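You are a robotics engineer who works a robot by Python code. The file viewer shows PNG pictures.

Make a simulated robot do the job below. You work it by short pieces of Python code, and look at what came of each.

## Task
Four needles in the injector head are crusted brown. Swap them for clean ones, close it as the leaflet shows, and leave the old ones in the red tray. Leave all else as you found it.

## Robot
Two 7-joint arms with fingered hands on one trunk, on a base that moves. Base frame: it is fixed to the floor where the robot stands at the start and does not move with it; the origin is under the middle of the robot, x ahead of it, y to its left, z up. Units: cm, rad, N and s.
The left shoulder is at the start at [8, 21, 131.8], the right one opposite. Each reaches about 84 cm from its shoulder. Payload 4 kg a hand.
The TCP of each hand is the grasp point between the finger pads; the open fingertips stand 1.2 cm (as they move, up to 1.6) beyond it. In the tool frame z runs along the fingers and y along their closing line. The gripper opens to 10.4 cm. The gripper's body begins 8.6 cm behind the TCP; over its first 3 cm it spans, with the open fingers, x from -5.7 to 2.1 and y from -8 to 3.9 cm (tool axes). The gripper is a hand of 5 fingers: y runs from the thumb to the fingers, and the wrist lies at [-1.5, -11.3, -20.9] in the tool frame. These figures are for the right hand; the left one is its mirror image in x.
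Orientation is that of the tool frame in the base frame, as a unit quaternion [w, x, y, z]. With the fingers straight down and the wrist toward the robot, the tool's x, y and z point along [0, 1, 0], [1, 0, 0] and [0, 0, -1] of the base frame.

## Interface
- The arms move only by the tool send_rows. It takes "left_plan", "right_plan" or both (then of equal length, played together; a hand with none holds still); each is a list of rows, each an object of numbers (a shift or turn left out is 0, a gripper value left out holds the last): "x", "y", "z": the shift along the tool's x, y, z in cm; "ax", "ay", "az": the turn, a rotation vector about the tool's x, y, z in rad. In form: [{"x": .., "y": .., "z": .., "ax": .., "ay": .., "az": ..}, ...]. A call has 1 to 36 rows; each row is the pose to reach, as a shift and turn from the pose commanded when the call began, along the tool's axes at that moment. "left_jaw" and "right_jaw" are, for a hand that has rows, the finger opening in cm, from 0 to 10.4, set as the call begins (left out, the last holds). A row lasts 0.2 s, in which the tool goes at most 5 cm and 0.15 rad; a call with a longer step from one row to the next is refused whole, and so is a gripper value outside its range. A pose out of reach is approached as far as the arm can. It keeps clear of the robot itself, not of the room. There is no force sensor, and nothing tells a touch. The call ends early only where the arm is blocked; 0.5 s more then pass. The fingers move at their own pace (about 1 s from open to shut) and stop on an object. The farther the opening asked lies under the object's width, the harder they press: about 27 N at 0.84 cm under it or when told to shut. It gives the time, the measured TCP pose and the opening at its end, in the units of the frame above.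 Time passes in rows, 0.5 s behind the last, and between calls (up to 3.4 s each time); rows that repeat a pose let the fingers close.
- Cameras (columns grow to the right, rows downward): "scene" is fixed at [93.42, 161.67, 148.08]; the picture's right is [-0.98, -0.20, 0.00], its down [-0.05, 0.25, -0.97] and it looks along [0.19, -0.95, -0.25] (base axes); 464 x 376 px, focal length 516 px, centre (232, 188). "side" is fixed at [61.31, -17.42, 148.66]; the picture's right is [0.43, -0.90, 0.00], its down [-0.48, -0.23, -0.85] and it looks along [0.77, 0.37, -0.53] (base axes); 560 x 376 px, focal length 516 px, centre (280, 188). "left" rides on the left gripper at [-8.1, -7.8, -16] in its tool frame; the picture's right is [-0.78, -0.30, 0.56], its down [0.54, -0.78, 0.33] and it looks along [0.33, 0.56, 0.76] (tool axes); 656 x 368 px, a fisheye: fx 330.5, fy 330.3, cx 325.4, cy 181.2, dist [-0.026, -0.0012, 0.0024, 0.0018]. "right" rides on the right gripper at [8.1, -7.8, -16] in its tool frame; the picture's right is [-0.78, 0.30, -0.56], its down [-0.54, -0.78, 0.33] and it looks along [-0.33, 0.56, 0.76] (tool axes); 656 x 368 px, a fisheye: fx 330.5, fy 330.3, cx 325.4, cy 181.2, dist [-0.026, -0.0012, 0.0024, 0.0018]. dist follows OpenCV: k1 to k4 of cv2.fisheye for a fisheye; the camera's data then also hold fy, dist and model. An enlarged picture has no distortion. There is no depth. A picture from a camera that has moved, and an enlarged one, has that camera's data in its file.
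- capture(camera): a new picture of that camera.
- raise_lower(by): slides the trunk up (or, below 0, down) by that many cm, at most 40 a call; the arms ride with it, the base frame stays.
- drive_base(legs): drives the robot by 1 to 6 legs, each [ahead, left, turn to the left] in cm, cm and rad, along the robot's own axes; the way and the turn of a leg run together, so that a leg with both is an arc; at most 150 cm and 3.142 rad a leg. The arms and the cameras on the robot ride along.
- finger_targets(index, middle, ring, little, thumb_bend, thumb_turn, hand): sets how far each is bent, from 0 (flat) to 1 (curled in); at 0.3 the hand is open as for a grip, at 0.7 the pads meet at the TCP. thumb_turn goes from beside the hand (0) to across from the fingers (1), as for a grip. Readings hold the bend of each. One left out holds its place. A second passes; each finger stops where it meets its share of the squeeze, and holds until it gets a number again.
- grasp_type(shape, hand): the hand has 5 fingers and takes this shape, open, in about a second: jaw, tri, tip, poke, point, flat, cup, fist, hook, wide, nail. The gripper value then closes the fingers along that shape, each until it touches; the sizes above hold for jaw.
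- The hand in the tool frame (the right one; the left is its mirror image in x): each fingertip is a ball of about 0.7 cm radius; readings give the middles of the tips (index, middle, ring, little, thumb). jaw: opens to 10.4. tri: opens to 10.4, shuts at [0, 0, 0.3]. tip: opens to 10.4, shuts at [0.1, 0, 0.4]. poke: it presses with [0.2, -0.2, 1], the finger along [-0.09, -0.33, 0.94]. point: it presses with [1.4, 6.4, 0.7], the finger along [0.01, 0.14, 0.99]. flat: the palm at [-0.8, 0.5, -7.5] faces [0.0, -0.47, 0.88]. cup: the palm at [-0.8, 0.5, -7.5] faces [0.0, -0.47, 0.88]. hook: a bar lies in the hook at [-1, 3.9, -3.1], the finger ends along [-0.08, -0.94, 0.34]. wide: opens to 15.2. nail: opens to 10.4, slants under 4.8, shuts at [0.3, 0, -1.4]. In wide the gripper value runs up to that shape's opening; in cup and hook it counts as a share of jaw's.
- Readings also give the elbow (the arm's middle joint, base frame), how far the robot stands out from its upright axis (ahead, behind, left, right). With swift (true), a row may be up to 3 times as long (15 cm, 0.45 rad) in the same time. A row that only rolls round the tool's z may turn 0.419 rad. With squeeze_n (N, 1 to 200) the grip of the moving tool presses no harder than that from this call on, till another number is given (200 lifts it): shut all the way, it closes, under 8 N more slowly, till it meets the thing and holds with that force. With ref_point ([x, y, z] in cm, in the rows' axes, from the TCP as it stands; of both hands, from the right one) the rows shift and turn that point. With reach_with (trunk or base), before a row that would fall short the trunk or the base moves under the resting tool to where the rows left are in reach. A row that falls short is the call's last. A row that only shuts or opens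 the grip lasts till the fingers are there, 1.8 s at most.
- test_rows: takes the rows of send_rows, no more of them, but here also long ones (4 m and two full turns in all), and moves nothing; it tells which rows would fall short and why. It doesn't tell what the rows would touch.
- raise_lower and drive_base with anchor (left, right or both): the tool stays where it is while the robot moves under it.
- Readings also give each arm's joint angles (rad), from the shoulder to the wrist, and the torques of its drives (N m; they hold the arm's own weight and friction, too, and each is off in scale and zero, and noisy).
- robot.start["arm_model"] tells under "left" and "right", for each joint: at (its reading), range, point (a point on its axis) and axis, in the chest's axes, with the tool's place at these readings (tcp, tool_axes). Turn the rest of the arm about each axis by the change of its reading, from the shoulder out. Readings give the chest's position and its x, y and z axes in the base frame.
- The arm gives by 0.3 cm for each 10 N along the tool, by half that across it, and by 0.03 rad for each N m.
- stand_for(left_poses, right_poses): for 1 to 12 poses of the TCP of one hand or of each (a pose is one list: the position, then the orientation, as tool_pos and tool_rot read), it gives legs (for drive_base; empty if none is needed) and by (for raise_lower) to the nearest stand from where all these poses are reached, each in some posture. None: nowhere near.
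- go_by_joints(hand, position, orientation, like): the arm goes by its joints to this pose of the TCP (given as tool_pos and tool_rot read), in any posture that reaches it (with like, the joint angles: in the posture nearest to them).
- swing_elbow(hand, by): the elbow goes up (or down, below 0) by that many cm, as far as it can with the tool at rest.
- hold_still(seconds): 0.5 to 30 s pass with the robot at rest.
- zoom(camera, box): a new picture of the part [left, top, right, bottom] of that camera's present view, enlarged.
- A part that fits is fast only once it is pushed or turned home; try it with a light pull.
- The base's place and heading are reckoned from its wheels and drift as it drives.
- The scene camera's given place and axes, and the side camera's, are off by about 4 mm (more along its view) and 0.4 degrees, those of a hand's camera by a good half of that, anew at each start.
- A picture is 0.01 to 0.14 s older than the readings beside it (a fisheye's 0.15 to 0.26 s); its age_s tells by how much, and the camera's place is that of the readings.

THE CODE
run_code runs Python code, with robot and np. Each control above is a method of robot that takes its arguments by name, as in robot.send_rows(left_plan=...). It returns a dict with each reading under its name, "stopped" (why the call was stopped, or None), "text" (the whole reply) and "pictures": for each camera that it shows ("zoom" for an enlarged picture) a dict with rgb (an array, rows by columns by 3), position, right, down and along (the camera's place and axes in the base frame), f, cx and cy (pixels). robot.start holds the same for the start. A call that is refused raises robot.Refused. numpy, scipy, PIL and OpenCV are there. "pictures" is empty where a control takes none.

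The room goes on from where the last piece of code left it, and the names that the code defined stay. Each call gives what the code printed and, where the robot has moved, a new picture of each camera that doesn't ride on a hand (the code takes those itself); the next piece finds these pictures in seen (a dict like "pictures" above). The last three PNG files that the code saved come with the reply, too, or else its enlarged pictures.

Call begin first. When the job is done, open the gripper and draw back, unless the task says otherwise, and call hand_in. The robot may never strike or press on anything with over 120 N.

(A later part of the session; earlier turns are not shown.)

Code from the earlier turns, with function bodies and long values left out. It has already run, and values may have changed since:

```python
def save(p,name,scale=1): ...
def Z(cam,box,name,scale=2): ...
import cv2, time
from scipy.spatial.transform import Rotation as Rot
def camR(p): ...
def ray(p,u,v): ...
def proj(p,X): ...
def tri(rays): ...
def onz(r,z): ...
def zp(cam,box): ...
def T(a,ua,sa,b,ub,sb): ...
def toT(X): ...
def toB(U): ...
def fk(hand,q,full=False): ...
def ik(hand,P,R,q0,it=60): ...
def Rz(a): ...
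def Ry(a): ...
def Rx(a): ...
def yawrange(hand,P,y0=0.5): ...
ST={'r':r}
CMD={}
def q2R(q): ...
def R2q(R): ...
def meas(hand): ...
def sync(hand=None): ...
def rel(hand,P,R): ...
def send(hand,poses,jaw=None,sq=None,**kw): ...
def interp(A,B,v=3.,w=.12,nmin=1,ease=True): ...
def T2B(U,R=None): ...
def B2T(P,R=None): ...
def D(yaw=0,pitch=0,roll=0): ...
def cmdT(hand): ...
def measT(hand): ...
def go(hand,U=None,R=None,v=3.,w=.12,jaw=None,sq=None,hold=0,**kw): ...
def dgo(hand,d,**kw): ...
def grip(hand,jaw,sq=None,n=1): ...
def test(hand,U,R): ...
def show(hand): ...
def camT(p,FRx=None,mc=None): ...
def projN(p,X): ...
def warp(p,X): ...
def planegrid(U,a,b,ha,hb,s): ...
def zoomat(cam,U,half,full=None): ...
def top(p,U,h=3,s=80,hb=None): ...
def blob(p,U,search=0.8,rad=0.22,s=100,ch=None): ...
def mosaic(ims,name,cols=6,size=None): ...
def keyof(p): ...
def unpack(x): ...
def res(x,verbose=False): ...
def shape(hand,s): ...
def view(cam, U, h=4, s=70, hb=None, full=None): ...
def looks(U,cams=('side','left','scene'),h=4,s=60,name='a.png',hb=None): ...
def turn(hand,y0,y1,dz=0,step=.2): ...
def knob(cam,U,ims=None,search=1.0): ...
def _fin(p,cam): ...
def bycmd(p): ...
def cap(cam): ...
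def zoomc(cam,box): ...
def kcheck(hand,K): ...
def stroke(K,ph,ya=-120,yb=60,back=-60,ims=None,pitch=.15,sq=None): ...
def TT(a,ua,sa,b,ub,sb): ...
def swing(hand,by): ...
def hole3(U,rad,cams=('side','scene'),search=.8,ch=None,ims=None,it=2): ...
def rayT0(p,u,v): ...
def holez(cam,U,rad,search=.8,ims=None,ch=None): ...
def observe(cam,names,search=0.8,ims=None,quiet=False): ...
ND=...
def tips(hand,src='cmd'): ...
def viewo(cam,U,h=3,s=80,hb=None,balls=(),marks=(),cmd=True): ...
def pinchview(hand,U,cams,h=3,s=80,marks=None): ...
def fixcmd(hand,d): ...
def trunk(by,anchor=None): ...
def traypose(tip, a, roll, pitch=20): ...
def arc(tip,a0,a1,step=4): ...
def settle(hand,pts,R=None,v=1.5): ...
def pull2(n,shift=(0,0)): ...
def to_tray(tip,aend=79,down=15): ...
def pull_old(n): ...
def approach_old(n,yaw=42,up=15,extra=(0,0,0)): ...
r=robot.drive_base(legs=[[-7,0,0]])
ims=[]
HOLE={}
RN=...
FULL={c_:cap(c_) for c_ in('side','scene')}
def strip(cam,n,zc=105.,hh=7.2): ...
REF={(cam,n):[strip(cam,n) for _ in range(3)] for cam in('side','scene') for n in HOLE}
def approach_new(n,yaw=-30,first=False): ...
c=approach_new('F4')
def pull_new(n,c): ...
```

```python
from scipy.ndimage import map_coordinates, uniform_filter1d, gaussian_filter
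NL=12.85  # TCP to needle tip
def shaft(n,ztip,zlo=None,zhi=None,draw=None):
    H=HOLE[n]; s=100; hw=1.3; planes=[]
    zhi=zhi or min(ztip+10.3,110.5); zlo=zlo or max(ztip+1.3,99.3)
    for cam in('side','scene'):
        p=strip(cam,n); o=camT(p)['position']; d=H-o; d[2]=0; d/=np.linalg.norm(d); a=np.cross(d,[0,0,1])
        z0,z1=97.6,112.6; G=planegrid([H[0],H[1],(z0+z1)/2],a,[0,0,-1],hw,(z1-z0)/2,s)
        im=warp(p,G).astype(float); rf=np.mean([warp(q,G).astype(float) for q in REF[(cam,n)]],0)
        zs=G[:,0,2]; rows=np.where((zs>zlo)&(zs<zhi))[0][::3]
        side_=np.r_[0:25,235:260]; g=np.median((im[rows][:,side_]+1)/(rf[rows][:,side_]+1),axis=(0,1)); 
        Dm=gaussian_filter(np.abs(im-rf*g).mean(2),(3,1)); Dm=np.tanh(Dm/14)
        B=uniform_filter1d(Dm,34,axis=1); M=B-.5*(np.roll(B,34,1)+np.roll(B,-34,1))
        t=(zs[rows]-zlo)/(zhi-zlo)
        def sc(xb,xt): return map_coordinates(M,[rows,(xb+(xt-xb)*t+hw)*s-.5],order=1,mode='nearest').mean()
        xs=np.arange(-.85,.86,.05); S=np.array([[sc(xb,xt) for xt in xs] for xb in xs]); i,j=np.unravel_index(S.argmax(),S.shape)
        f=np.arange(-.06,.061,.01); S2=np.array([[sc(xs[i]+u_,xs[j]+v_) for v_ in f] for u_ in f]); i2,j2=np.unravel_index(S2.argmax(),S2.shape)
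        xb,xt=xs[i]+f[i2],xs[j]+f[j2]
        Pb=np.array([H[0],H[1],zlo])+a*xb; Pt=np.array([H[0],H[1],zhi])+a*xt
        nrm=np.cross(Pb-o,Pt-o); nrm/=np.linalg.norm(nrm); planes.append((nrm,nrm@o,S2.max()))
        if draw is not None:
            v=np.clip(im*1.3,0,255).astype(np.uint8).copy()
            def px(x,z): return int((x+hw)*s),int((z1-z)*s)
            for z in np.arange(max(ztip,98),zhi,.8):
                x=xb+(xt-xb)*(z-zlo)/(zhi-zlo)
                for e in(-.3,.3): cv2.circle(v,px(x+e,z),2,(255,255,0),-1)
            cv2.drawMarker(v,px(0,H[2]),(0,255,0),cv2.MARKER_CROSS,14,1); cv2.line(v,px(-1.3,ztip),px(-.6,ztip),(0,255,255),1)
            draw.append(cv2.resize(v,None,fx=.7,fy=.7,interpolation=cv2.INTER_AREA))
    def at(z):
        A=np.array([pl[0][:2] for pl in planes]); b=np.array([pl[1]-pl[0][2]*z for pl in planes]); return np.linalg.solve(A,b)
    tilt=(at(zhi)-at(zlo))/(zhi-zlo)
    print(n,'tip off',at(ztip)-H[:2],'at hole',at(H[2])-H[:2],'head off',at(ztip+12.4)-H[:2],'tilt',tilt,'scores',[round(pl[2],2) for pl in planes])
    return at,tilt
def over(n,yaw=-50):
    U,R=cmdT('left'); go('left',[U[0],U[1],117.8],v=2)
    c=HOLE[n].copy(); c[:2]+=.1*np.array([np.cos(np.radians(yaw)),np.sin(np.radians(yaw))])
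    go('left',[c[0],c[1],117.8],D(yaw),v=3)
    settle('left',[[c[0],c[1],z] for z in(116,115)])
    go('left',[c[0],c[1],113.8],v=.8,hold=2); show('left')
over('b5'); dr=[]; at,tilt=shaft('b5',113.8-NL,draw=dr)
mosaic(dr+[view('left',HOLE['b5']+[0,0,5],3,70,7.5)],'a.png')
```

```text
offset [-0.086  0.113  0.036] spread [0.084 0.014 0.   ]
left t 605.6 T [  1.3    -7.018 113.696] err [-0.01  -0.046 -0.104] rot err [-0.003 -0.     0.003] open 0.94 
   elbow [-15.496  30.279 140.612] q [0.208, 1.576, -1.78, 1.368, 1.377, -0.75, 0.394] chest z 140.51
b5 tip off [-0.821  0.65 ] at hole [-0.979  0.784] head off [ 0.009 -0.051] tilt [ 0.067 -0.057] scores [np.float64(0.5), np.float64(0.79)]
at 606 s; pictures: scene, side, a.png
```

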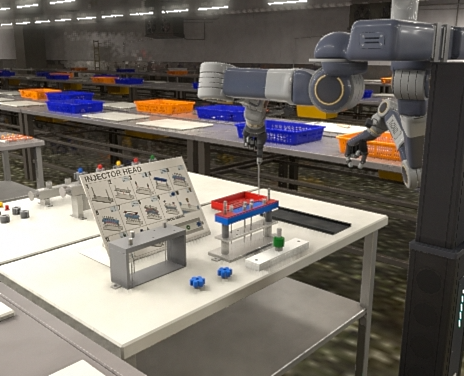

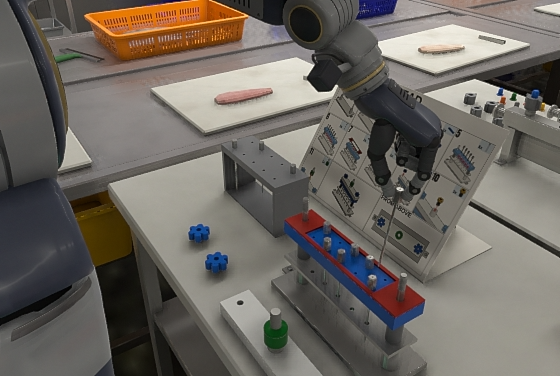

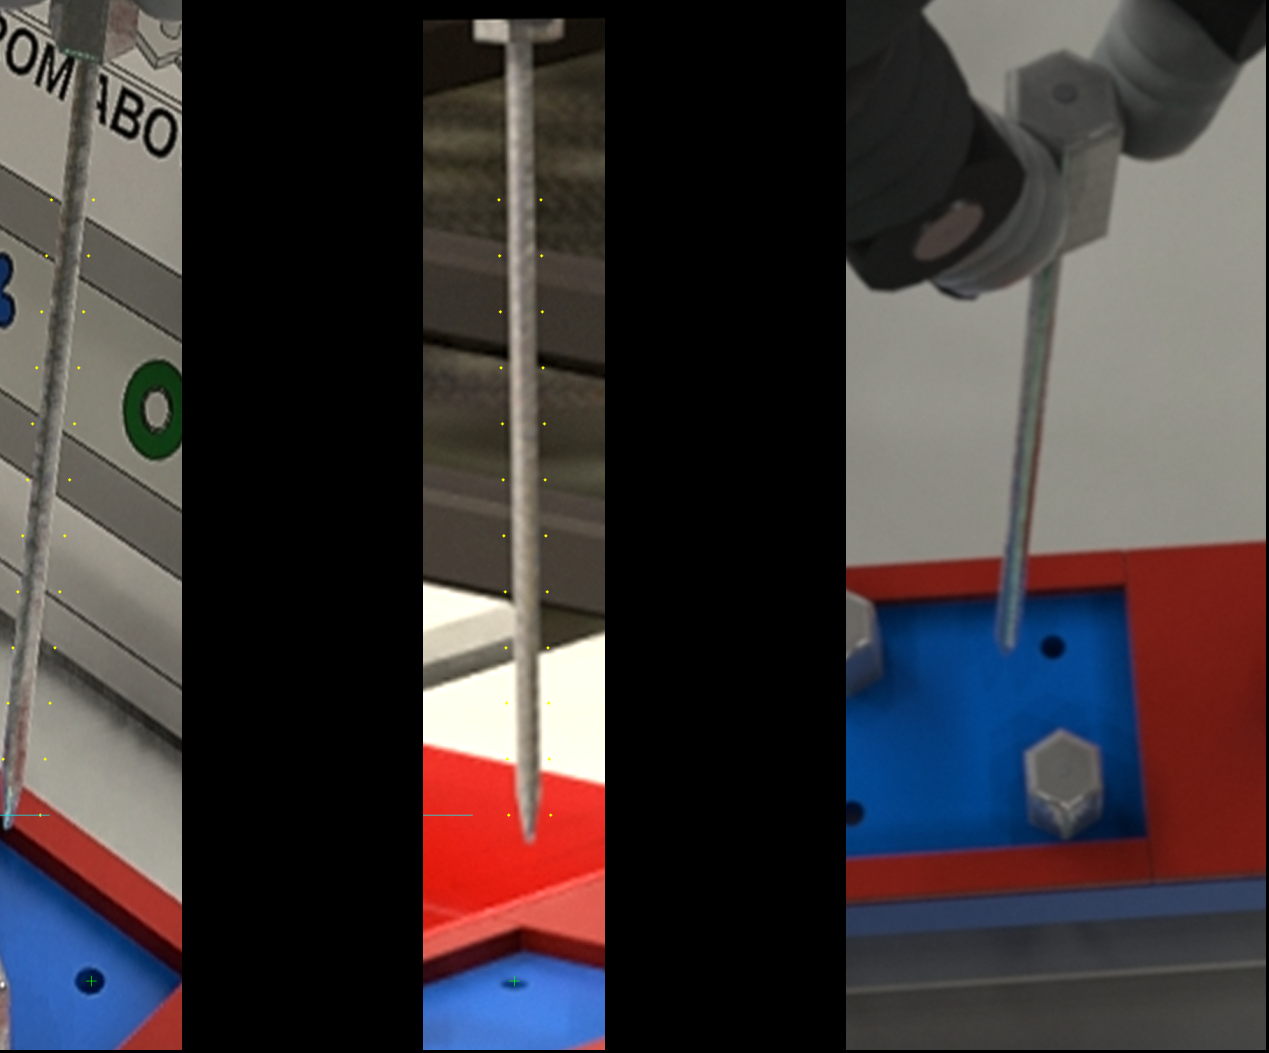

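```python
NL=13.0
r=ST['r']; print(r['left_opening'],r['left_fingertips'][0],r['left_fingertips'][4],r['left_bend'])
for i in range(3):
    r=robot.hold_still(seconds=2); ST['r']=r; print(r['time_s'],r['left_opening'],r['left_fingertips'][0],r['left_fingertips'][4],r['left_bend'])
    at,tilt=shaft('b5',113.8-NL,zlo=104)
mosaic([view('side',cmdT('left')[0],3,90),view('scene',cmdT('left')[0],3,90)],'a.png')
```

```text
0.94 [-0.03, 1.01, 0.4] [-0.1, -1.2, 0.2] [0.67, 1.0, 1.0, 1.0, 0.65, 1.0]
607.6 0.94 [-0.03, 1.01, 0.4] [-0.1, -1.2, 0.2] [0.67, 1.0, 1.0, 1.0, 0.65, 1.0]
b5 tip off [-0.873  0.781] at hole [-1.032  0.942] head off [ 0.015 -0.12 ] tilt [ 0.072 -0.073] scores [np.float64(0.61), np.float64(0.79)]
609.6 0.94 [-0.03, 1.01, 0.4] [-0.1, -1.2, 0.2] [0.67, 1.0, 1.0, 1.0, 0.65, 1.0]
b5 tip off [-0.885  0.796] at hole [-1.049  0.963] head off [ 0.026 -0.134] tilt [ 0.074 -0.075] scores [np.float64(0.61), np.float64(0.79)]
611.6 0.97 [-0.09, 0.83, 0.38] [-0.14, -1.34, 0.26] [0.68, 1.0, 1.0, 1.0, 0.65, 1.0]
b5 tip off [-0.116 -0.251] at hole [-0.133 -0.285] head off [-0.022 -0.065] tilt [0.008 0.015] scores [np.float64(0.59), np.float64(0.78)]
at 612 s; pictures: scene, side, a.png
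```

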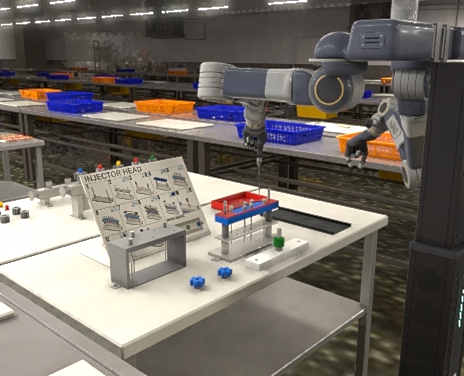

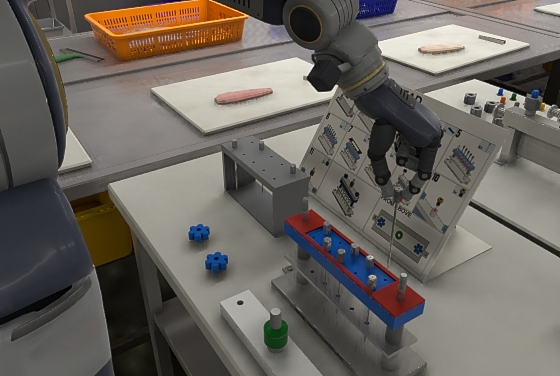

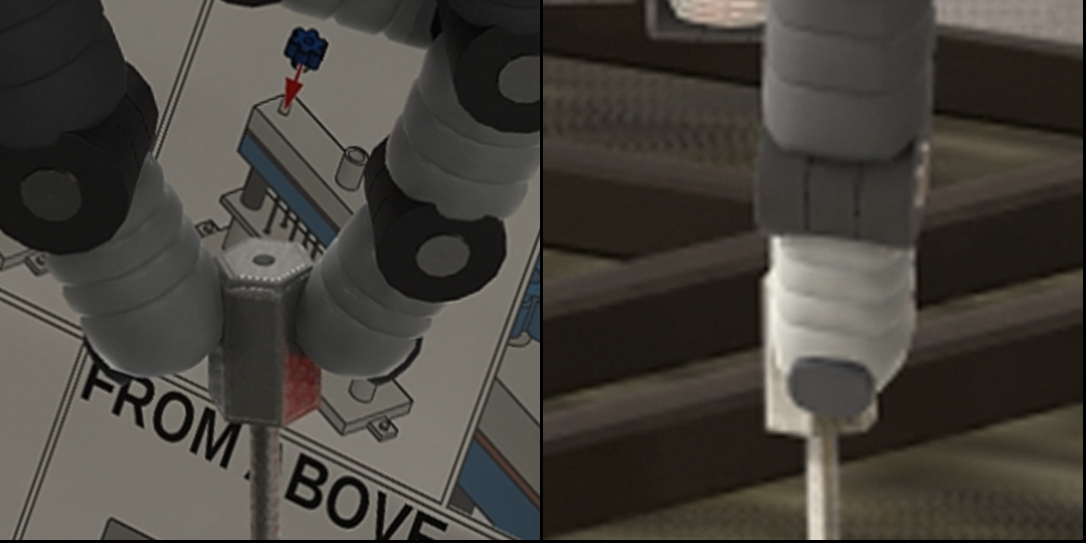

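```python
for i in range(8):
    r=robot.hold_still(seconds=1.5); ST['r']=r; print(r['time_s'],r['left_opening'],r['left_fingertips'][0],r['left_fingertips'][4],r['left_bend'],end=' ')
    at,tilt=shaft('b5',113.8-NL,zlo=103)
```

```text
613.1 0.98 [-0.09, 0.83, 0.38] [0.02, -1.3, 0.19] [0.68, 1.0, 1.0, 1.0, 0.65, 1.0] b5 tip off [-0.174 -0.208] at hole [-0.209 -0.24 ] head off [ 0.024 -0.032] tilt [0.016 0.014] scores [np.float64(0.6), np.float64(0.79)]
614.6 0.98 [-0.09, 0.83, 0.38] [0.02, -1.3, 0.19] [0.68, 1.0, 1.0, 1.0, 0.65, 1.0] b5 tip off [-0.206  0.047] at hole [-0.255  0.06 ] head off [ 0.066 -0.023] tilt [ 0.022 -0.006] scores [np.float64(0.6), np.float64(0.8)]
616.1 0.98 [-0.09, 0.83, 0.38] [0.02, -1.3, 0.19] [0.68, 1.0, 1.0, 1.0, 0.65, 1.0] b5 tip off [-0.206  0.047] at hole [-0.255  0.06 ] head off [ 0.066 -0.023] tilt [ 0.022 -0.006] scores [np.float64(0.6), np.float64(0.8)]
617.6 1.06 [-0.06, 0.91, 0.42] [-0.03, -1.28, 0.25] [0.68, 1.0, 1.0, 1.0, 0.65, 1.0] b5 tip off [-0.326  0.12 ] at hole [-0.4    0.155] head off [ 0.088 -0.07 ] tilt [ 0.033 -0.015] scores [np.float64(0.61), np.float64(0.78)]
619.1 1.06 [-0.06, 0.91, 0.42] [-0.03, -1.28, 0.25] [0.68, 1.0, 1.0, 1.0, 0.65, 1.0] b5 tip off [-0.338  0.11 ] at hole [-0.417  0.14 ] head off [ 0.101 -0.059] tilt [ 0.035 -0.014] scores [np.float64(0.61), np.float64(0.78)]
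620.6 1.06 [-0.06, 0.91, 0.42] [-0.03, -1.28, 0.25] [0.68, 1.0, 1.0, 1.0, 0.65, 1.0] b5 tip off [-0.326  0.12 ] at hole [-0.4    0.155] head off [ 0.088 -0.07 ] tilt [ 0.033 -0.015] scores [np.float64(0.7), np.float64(0.73)]
622.1 1.02 [-0.09, 0.93, 0.44] [-0.26, -1.26, 0.15] [0.68, 1.0, 1.0, 1.0, 0.65, 1.0] b5 tip off [-0.261 -0.11 ] at hole [-0.311 -0.114] head off [ 0.019 -0.085] tilt [0.023 0.002] scores [np.float64(0.69), np.float64(0.73)]
623.6 1.02 [-0.04, 1.03, 0.38] [-0.13, -1.22, 0.19] [0.68, 1.0, 1.0, 1.0, 0.65, 1.0] b5 tip off [-0.289  0.019] at hole [-0.354  0.033] head off [ 0.076 -0.06 ] tilt [ 0.029 -0.006] scores [np.float64(0.7), np.float64(0.74)]
at 624 s; pictures: scene, side, 980_zoom.png, 982_zoom.png, 983_zoom.png
```

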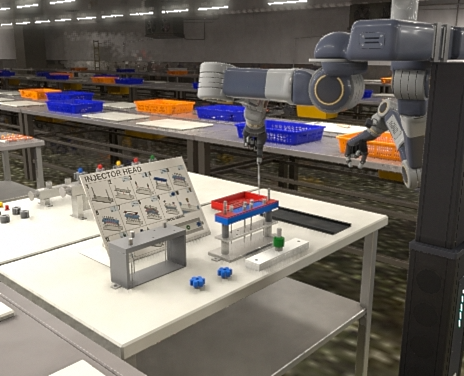

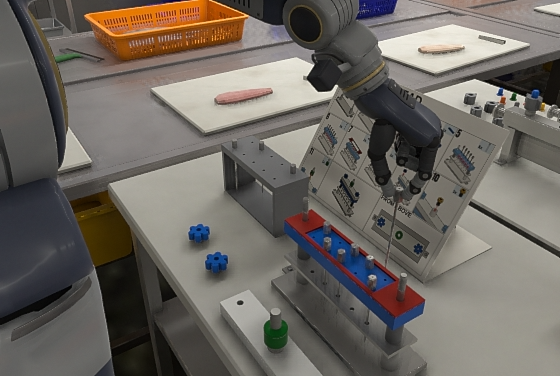

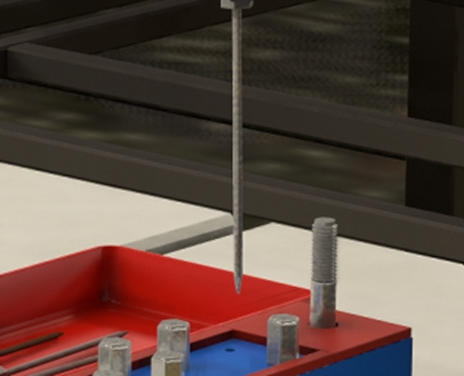

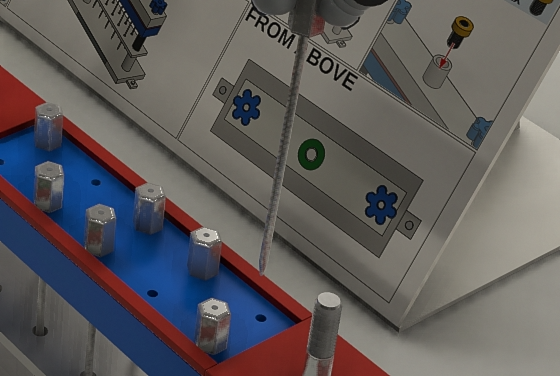

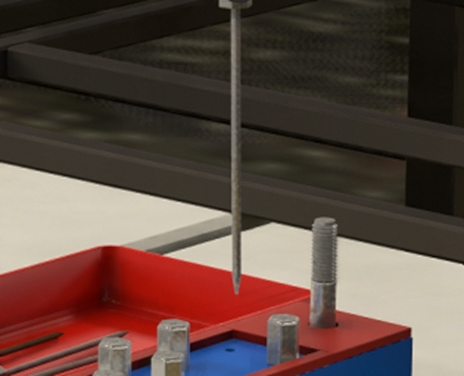

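```python
def servo(n,ztip_new,gain=1.,tiltgain=1.,meas_=None,v=.6):
    U,R=cmdT('left'); zt=U[2]-NL
    at,tilt=meas_ or shaft(n,zt)
    zr=max(zt,HOLE[n][2]); e=at(zr)-HOLE[n][:2]; t=tilt*tiltgain
    Rn=Rot.from_rotvec([t[1],-t[0],0]).as_matrix()@R
    Un=U+np.r_[-gain*e-(U[2]-zr)*t,ztip_new-zt]
    go('left',Un,Rn,v=v)
n='b5'
servo(n,100.0); servo(n,99.3,tiltgain=.7); servo(n,98.95,tiltgain=0)
dr=[]; m=shaft(n,cmdT('left')[0][2]-NL,draw=dr); show('left')
def tipview(n,dz=.4,h=1.6,s=130): return [viewo(c_,HOLE[n]+[0,0,dz],h,s,marks=[HOLE[n]] if c_!='left' else []) for c_ in('side','scene','left')]
mosaic(tipview(n),'a.png')
```

```text
b5 tip off [-0.299  0.025] at hole [-0.368  0.042] head off [ 0.087 -0.071] tilt [ 0.031 -0.008] scores [np.float64(0.69), np.float64(0.73)]
b5 tip off [-0.093  0.139] at hole [-0.101  0.14 ] head off [-0.028  0.124] tilt [ 0.005 -0.001] scores [np.float64(0.59), np.float64(0.78)]
b5 tip off [ 0.005 -0.047] at hole [-0.001 -0.044] head off [ 0.116 -0.096] tilt [ 0.009 -0.004] scores [np.float64(0.59), np.float64(0.79)]
b5 tip off [0.07 0.05] at hole [0.067 0.052] head off [ 0.171 -0.008] tilt [ 0.008 -0.005] scores [np.float64(0.6), np.float64(0.78)]
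left t 625.8 T [  1.421  -6.933 111.886] err [ 0.177  0.043 -0.064] rot err [0.001 0.004 0.003] open 1.02 
   elbow [-15.664  30.399 140.442] q [0.211, 1.548, -1.824, 1.381, 1.293, -0.693, 0.449] chest z 140.52
at 626 s; pictures: scene, side, a.png
```

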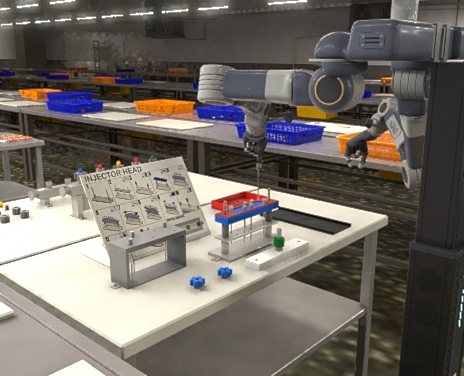

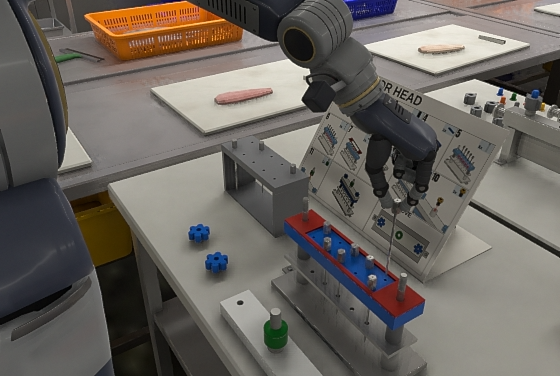

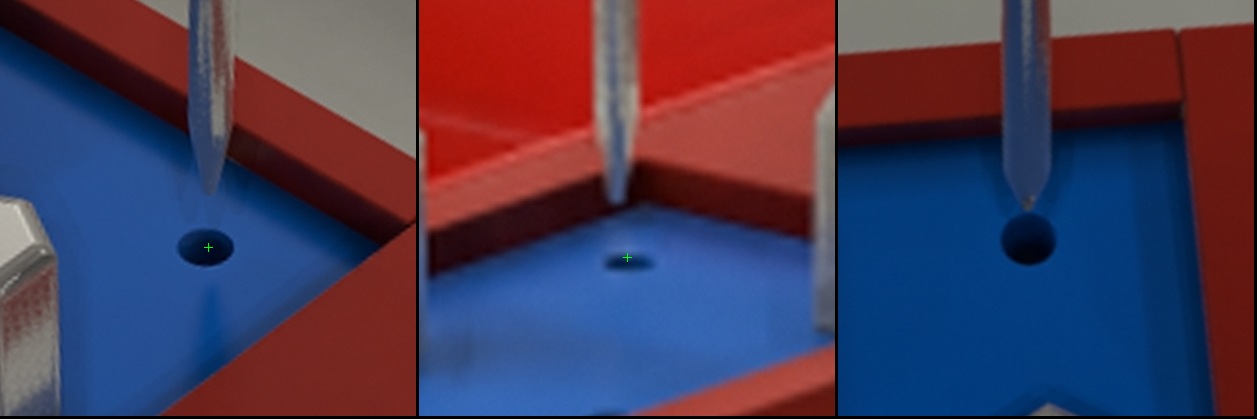

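```python
servo(n,98.05,gain=.9,tiltgain=0,v=.5)
m=shaft(n,cmdT('left')[0][2]-NL); show('left'); print(ST['r']['left_fingertips'])
mosaic(tipview(n),'a.png')
```

```text
b5 tip off [0.07 0.05] at hole [0.067 0.052] head off [ 0.171 -0.008] tilt [ 0.008 -0.005] scores [np.float64(0.6), np.float64(0.78)]
b5 tip off [-0.026 -0.087] at hole [-0.022 -0.09 ] head off [ 0.085 -0.136] tilt [ 0.009 -0.004] scores [np.float64(0.64), np.float64(0.77)]
left t 626.8 T [  1.391  -7.116 110.996] err [ 0.21  -0.095 -0.054] rot err [0.001 0.004 0.003] open 1.02 
   elbow [-15.388  30.098 139.302] q [0.204, 1.529, -1.833, 1.374, 1.271, -0.681, 0.459] chest z 140.52
[[-0.04, 1.03, 0.38], [0.72, -0.18, -5.87], [2.5, -0.4, -6.6], [3.67, -0.59, -7.04], [-0.13, -1.22, 0.19]]
at 627 s; pictures: scene, side, a.png
```

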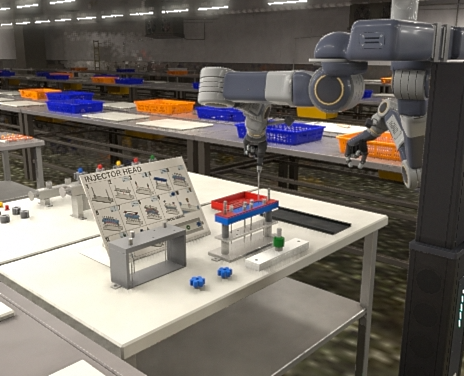

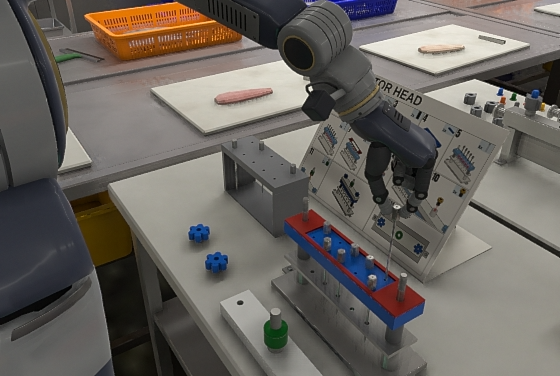

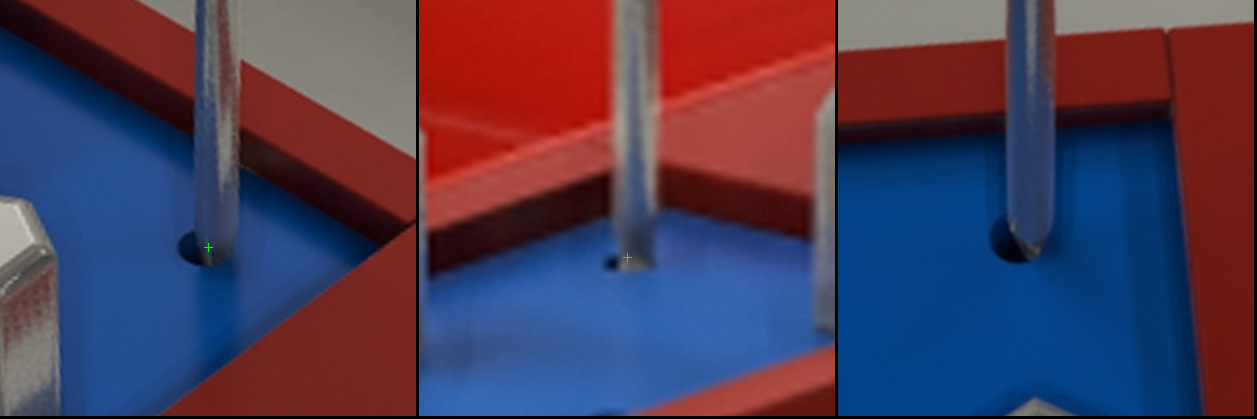

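```python
def feed(n,ztip_new,v=.6,gain=.8):
    U,R=cmdT('left'); zt=U[2]-NL
    e=np.zeros(2)
    if zt+10.3>101.5:
        at,tilt=shaft(n,zt,zlo=99.2); zh=min(zt+10.3,110); e=(at(zh)-HOLE[n][:2])*(zt+12.4-97.5)/(zh-97.5); e=np.clip(e,-.25,.25)
    go('left',U+np.r_[-gain*e,ztip_new-zt],v=v)
feed(n,97.0,v=.5); feed(n,95.0); feed(n,92.2); feed(n,90.6,v=.5); show('left'); print(ST['r']['left_fingertips'])
def lowview(n): return [viewo(c_,HOLE[n]+[0,0,-2.5],3,45,9) for c_ in('side','scene','left')]
mosaic(lowview(n),'a.png')
```

```text
b5 tip off [-0.025 -0.088] at hole [-0.02 -0.09] head off [ 0.085 -0.136] tilt [ 0.009 -0.004] scores [np.float64(0.64), np.float64(0.77)]
b5 tip off [-0.11   0.034] at hole [-0.099  0.036] head off [-0.023  0.049] tilt [0.007 0.001] scores [np.float64(0.63), np.float64(0.77)]
b5 tip off [-0.115  0.043] at hole [-0.062  0.035] head off [0.067 0.014] tilt [ 0.015 -0.002] scores [np.float64(0.64), np.float64(0.76)]
b5 tip off [ 0.079 -0.061] at hole [-0.035  0.018] head off [-0.143  0.092] tilt [-0.018  0.012] scores [np.float64(0.65), np.float64(0.76)]
left t 632.4 T [  1.108  -6.941 103.486] err [-0.129  0.097 -0.114] rot err [0.001 0.004 0.003] open 1.02 
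   elbow [-15.79   29.194 135.323] q [0.171, 1.358, -1.911, 1.262, 1.117, -0.56, 0.49] chest z 141.23
[[-0.04, 1.03, 0.38], [0.72, -0.18, -5.87], [2.5, -0.4, -6.6], [3.67, -0.59, -7.04], [0.01, -1.27, 0.2]]
at 632 s; pictures: scene, side, a.png
```

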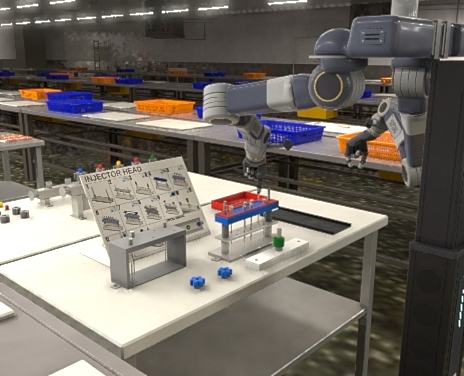

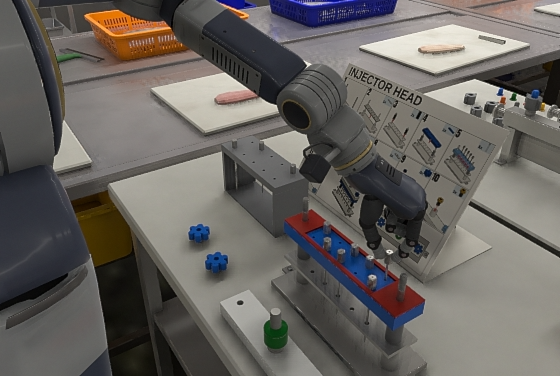

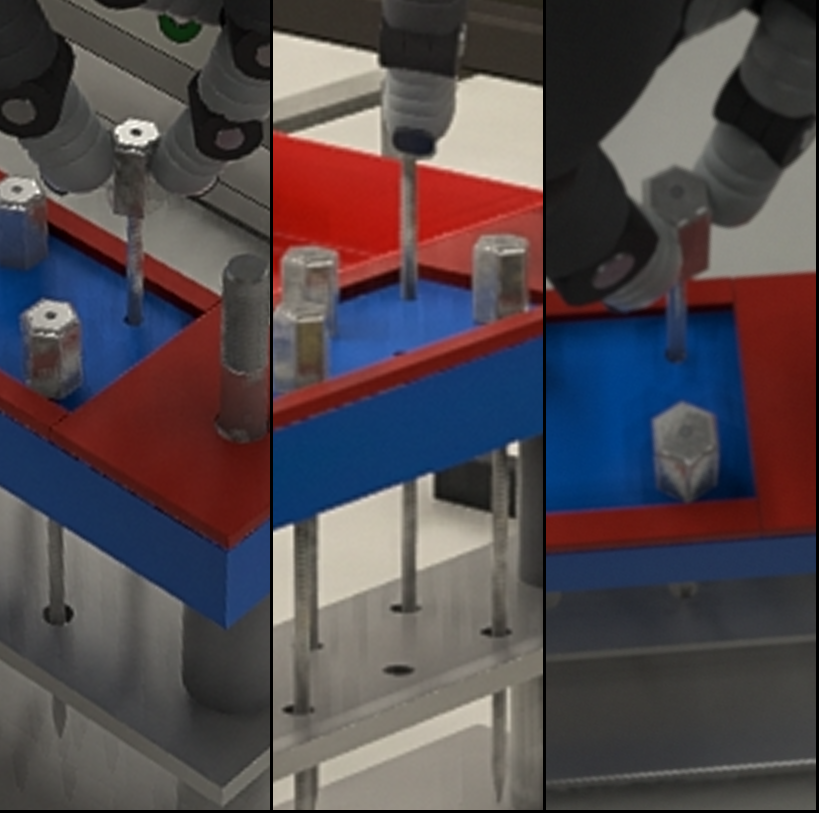

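```python
def seat(n):
    U,R=cmdT('left'); go('left',[U[0],U[1],100.28],v=.7,hold=1); show('left')
    a=[viewo(c_,ND[n]+[0,0,-.5],2.5,70) for c_ in('side','scene','left')]
    grip('left',2.1,n=3); dgo('left',(0,0,3),v=1); dgo('left',(0,0,7),v=3)
    a+=[viewo(c_,ND[n]+[0,0,-.5],2.5,70,marks=[ND[n]]) for c_ in('side','scene','left')]
    mosaic(a,'c.png',3)
seat('b5')
```

```text
left t 634.3 T [  1.322  -7.163 100.417] err [ 0.084 -0.125  0.137] rot err [0.001 0.007 0.001] open 1.04 
   elbow [-15.971  28.239 133.775] q [0.145, 1.311, -1.944, 1.199, 1.098, -0.506, 0.492] chest z 140.7
at 639 s; pictures: scene, side, c.png
```

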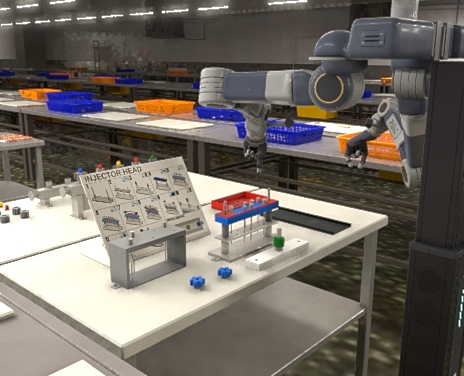

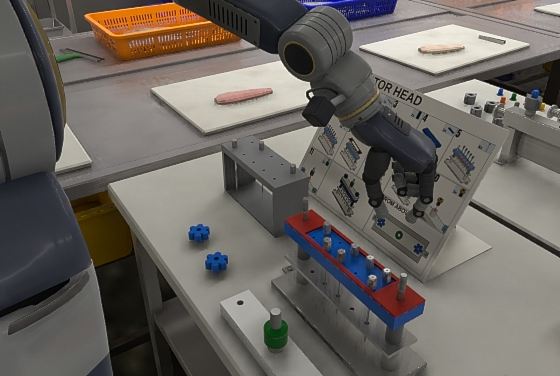

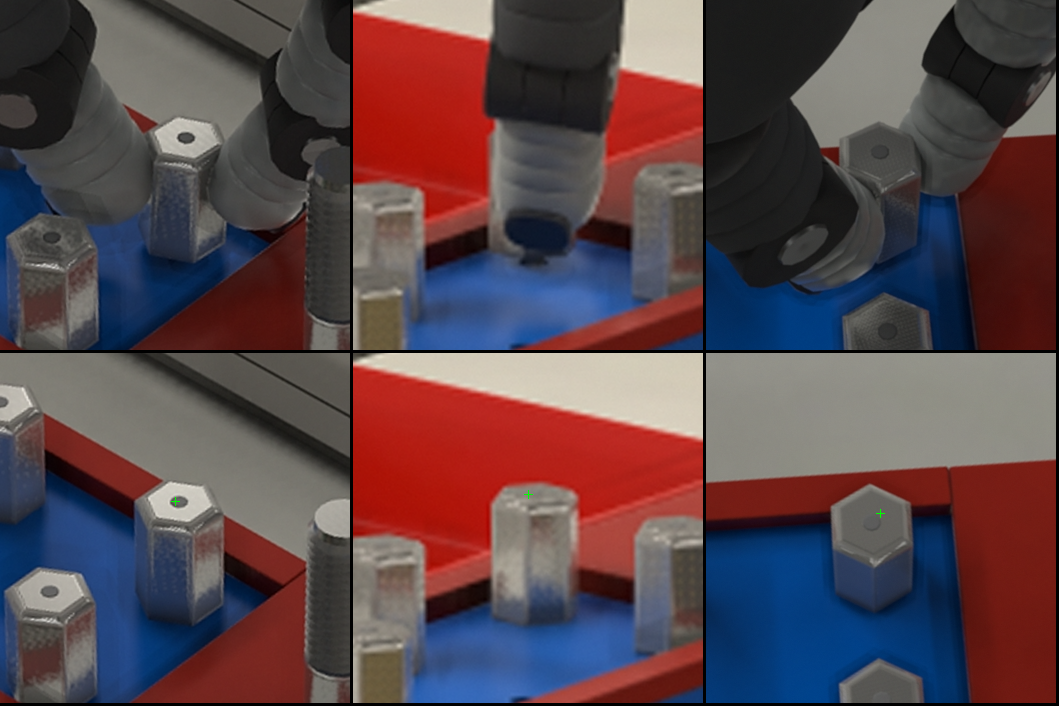

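```python
def newref(n):
    for cam in('side','scene'): REF[(cam,n)]=[strip(cam,n) for _ in range(3)]
U,R=cmdT('left'); go('left',[U[0],U[1],112],v=3)
c=approach_new('B5'); newref('f4')
```

```text
offset [ 0.101 -0.061 -0.117] spread [0.038 0.026 0.039]
left t 647.9 T [  9.411  27.916 100.033] err [ 0.106 -0.074  0.053] rot err [-0.005 -0.001 -0.001] open 2.38 
   elbow [-26.466  43.903 131.267] q [0.817, 1.237, -1.801, 1.018, 1.686, -0.597, -0.457] chest z 141.05
at 648 s; pictures: scene, side, a.png
```

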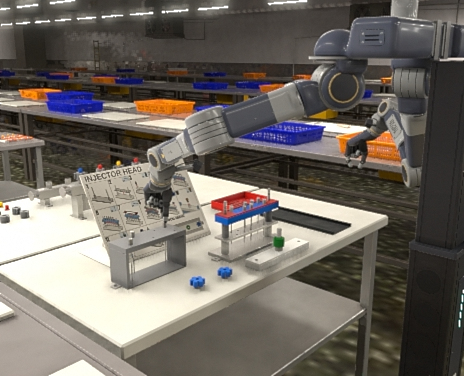

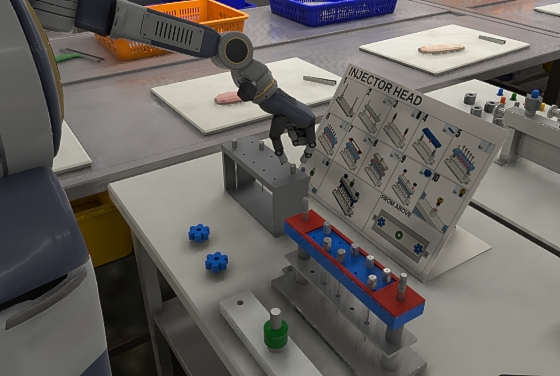

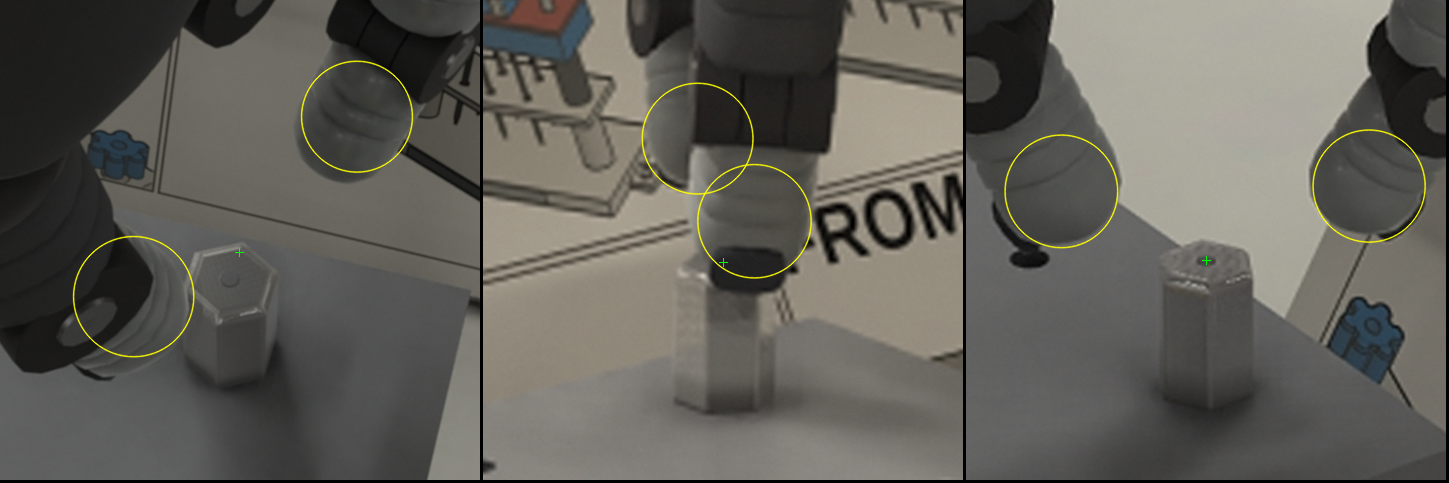

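```python
def aim(n):
    over(n)
    r=robot.hold_still(seconds=1); ST['r']=r
    dr=[]; m=shaft(n,113.8-NL,zlo=103.5,draw=dr); mosaic(dr,'b.png')
    assert np.abs(m[1]).max()<.12
    servo(n,100.7,meas_=m); servo(n,99.9,tiltgain=.8); servo(n,99.3,tiltgain=.5); servo(n,98.9,tiltgain=0)
    m=shaft(n,cmdT('left')[0][2]-NL); show('left')
    mosaic(tipview(n),'c.png')
pull_new('B5',c+[-.08,.04,-.1]); n='f4'; aim(n)
```

```text
left t 649.0 T [ 9.341 28.026 98.493] err [ 0.117 -0.004  0.163] rot err [-0.005 -0.001 -0.001] open 2.38 
   elbow [-26.825  43.472 130.198] q [0.81, 1.199, -1.794, 0.984, 1.682, -0.583, -0.494] chest z 141.05
0.96 [-0.06, 0.97, 0.42] [-0.04, -1.3, 0.3]
0.96 [-0.06, 0.97, 0.42] [-0.04, -1.3, 0.3]
left t 656.9 T [  9.27   27.848 111.403] err [ 0.046 -0.182  0.073] rot err [-0.005 -0.001 -0.001] open 0.93 
   elbow [-27.267  46.206 137.676] q [0.885, 1.477, -1.733, 1.216, 1.714, -0.754, -0.284] chest z 140.62
0.93 [-0.06, 0.97, 0.42] [0.01, -1.27, 0.23]
offset [0.13  0.018 0.155] spread [0.03  0.036 0.11 ]
left t 665.3 T [ -1.195  -3.608 113.675] err [ 0.096 -0.057 -0.125] rot err [ 0.001 -0.002  0.003] open 1.07 
   elbow [-16.692  33.698 143.149] q [0.328, 1.627, -1.854, 1.545, 1.332, -0.688, 0.49] chest z 141.06
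f4 tip off [-0.377  0.352] at hole [-0.454  0.41 ] head off [0.051 0.028] tilt [ 0.035 -0.026] scores [np.float64(0.61), np.float64(0.8)]
f4 tip off [-0.105  0.139] at hole [-0.121  0.151] head off [-0.01   0.069] tilt [ 0.008 -0.006] scores [np.float64(0.63), np.float64(0.79)]
f4 tip off [-0.142 -0.185] at hole [-0.149 -0.188] head off [-0.076 -0.157] tilt [0.005 0.002] scores [np.float64(0.63), np.float64(0.79)]
f4 tip off [0.004 0.004] at hole [0.002 0.002] head off [0.033 0.034] tilt [0.002 0.002] scores [np.float64(0.62), np.float64(0.76)]
f4 tip off [-0.044 -0.   ] at hole [-0.045 -0.001] head off [-0.006  0.019] tilt [0.003 0.002] scores [np.float64(0.58), np.float64(0.72)]
left t 669.4 T [ -1.407  -3.516 111.805] err [-0.173 -0.038 -0.095] rot err [0.    0.004 0.003] open 1.01 
   elbow [-17.054  34.191 141.919] q [0.342, 1.593, -1.895, 1.566, 1.215, -0.618, 0.569] chest z 140.82
at 669 s; pictures: scene, side, a.png, b.png, c.png
```

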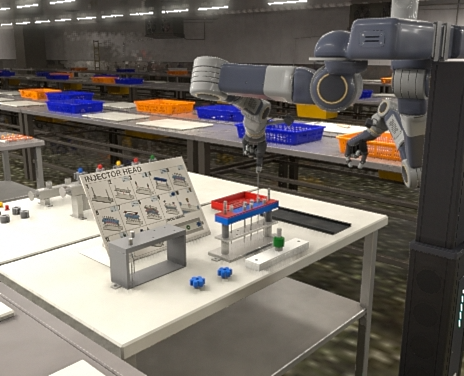

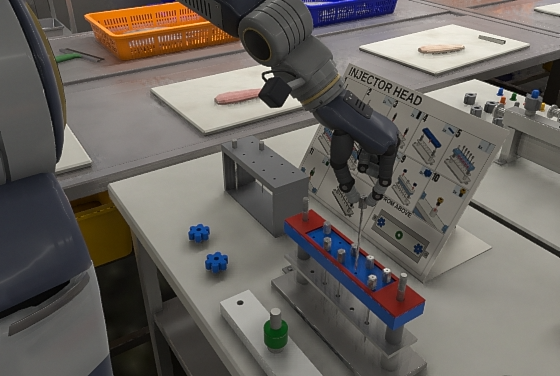

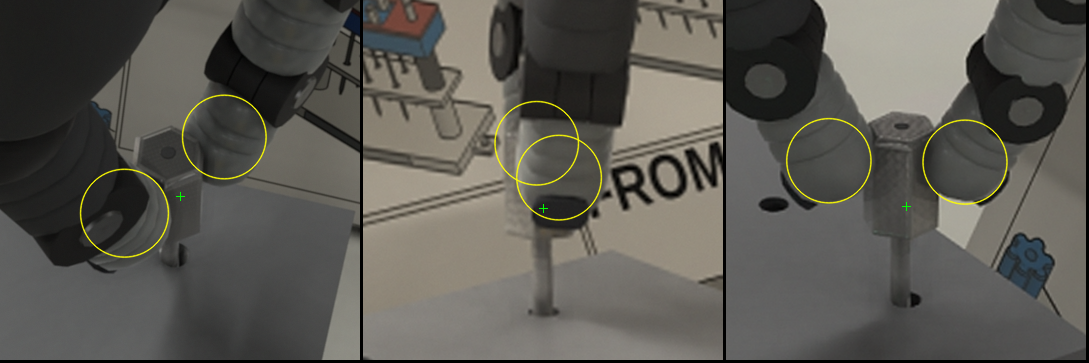

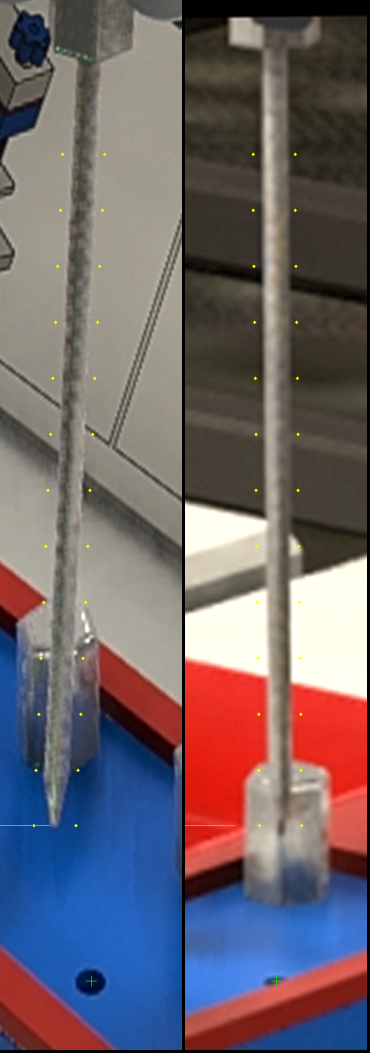

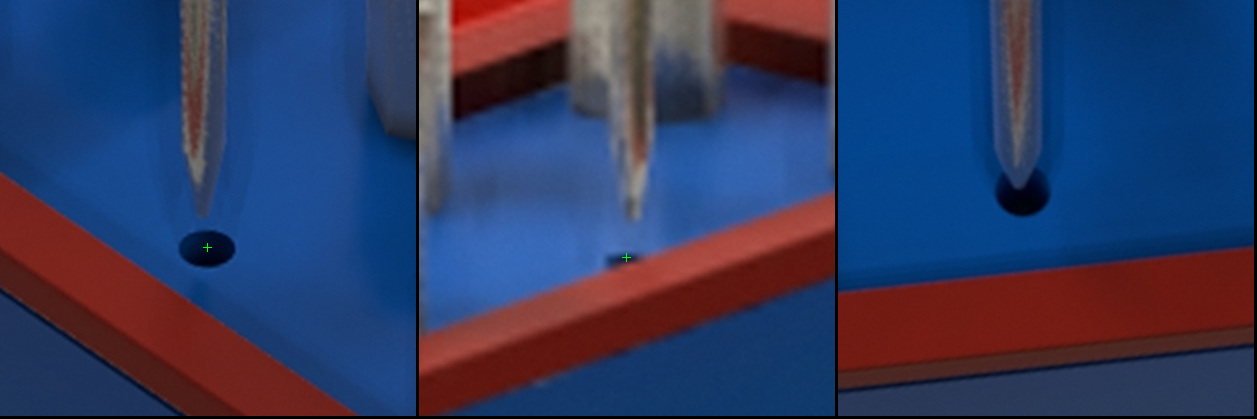

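```python
def enter(n):
    for k in range(4):
        m=shaft(n,cmdT('left')[0][2]-NL); e=m[0](HOLE[n][2])-HOLE[n][:2]
        if np.linalg.norm(e)<.12: break
        servo(n,98.9,gain=.9,tiltgain=0,meas_=m)
    else: raise RuntimeError('not aligned')
    servo(n,98.1,gain=.7,tiltgain=0,v=.5,meas_=m)
    m=shaft(n,cmdT('left')[0][2]-NL); e=m[0](HOLE[n][2])-HOLE[n][:2]
    mosaic(tipview(n),'a.png')
    if np.linalg.norm(e)>.15: raise RuntimeError('look')
    feed(n,97.0,v=.5); feed(n,95.0); feed(n,92.2); feed(n,90.6,v=.5); show('left'); print(ST['r']['left_fingertips'])
    mosaic(lowview(n),'b.png')
enter(n)
```

```text
f4 tip off [-0.037 -0.009] at hole [-0.038 -0.01 ] head off [-0.008  0.021] tilt [0.002 0.002] scores [np.float64(0.58), np.float64(0.72)]
f4 tip off [-0.05  -0.133] at hole [-0.048 -0.133] head off [-0.013 -0.135] tilt [ 0.003 -0.   ] scores [np.float64(0.57), np.float64(0.7)]
f4 tip off [-0.049 -0.133] at hole [-0.048 -0.133] head off [-0.013 -0.135] tilt [ 0.003 -0.   ] scores [np.float64(0.56), np.float64(0.7)]
f4 tip off [-0.097 -0.005] at hole [-0.084  0.022] head off [0.003 0.21 ] tilt [0.008 0.017] scores [np.float64(0.53), np.float64(0.69)]
f4 tip off [-0.071  0.062] at hole [-0.084  0.032] head off [-0.116 -0.043] tilt [-0.004 -0.008] scores [np.float64(0.48), np.float64(0.65)]
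f4 tip off [-0.124 -0.015] at hole [ 0.005 -0.05 ] head off [ 0.127 -0.083] tilt [ 0.02  -0.005] scores [np.float64(0.59), np.float64(0.55)]
left t 676.1 T [ -1.401  -3.412 103.475] err [-0.239 -0.006 -0.125] rot err [0.001 0.007 0.001] open 0.97 
   elbow [-16.98   33.097 136.15 ] q [0.318, 1.384, -1.986, 1.45, 0.983, -0.517, 0.628] chest z 141.18
[[-0.06, 0.97, 0.42], [0.89, -0.19, -5.92], [2.54, -0.38, -6.43], [3.75, -0.48, -6.96], [-0.11, -1.2, 0.18]]
at 676 s; pictures: scene, side, a.png, b.png
```

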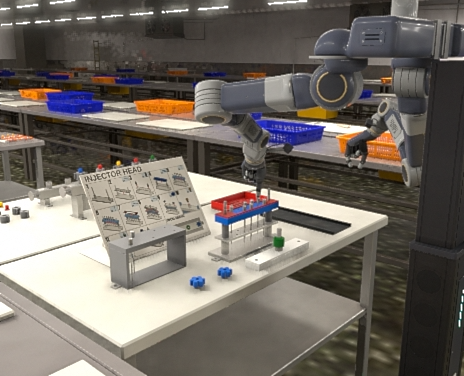

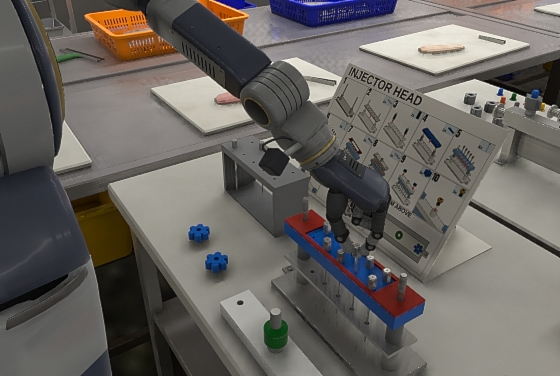

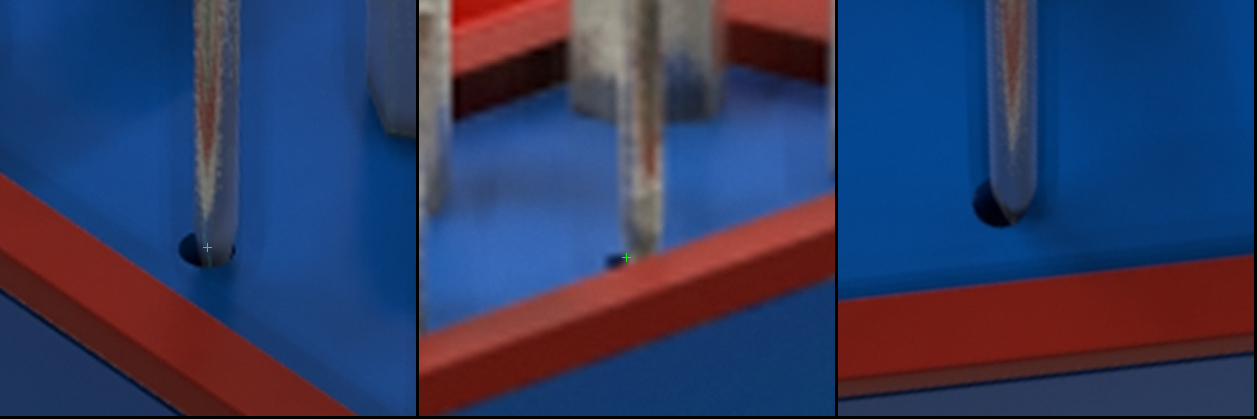

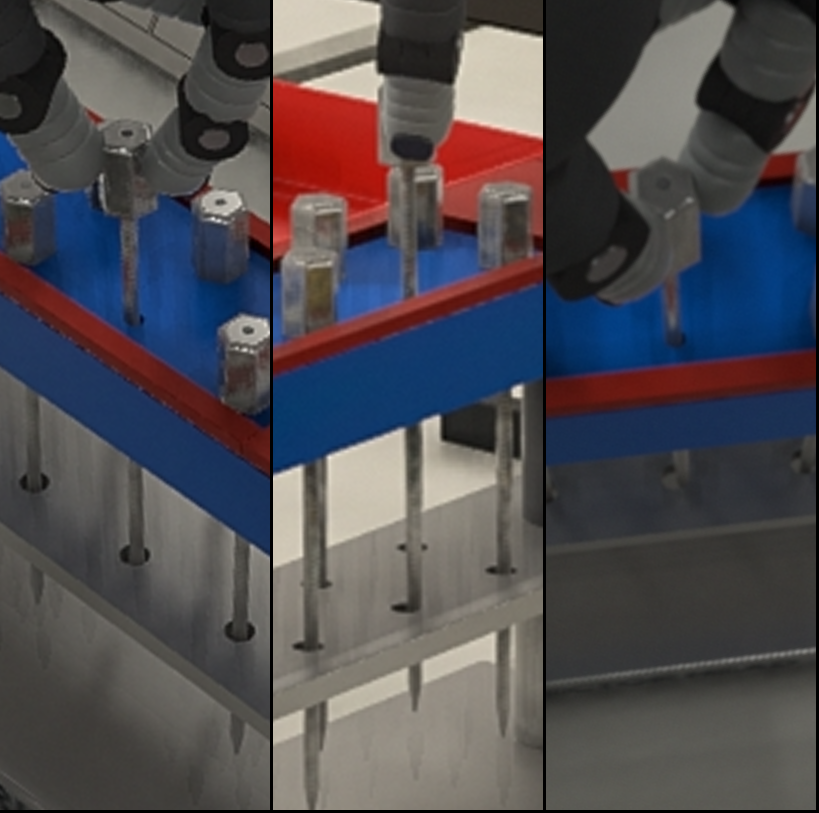

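```python
dgo('left',(.1,-.1,-.8),v=.7); seat('f4')
U,R=cmdT('left'); go('left',[U[0],U[1],112],v=3)
c=approach_new('F1'); newref('b2')
```

```text
left t 678.7 T [ -1.353  -3.536 100.225] err [-0.291 -0.031 -0.055] rot err [0.001 0.007 0.003] open 1.07 
   elbow [-17.164  32.338 134.011] q [0.297, 1.314, -2.012, 1.381, 0.927, -0.473, 0.635] chest z 141.04
offset [-0.11  -0.089 -0.133] spread [0.049 0.027 0.086]
left t 693.7 T [  4.93   44.024 100.01 ] err [0.044 0.004 0.03 ] rot err [-0.003  0.005  0.001] open 2.37 
   elbow [-32.55   47.719 130.859] q [1.061, 1.222, -1.712, 0.833, 1.974, -0.806, -1.025] chest z 140.89
at 694 s; pictures: scene, side, c.png, a.png
```

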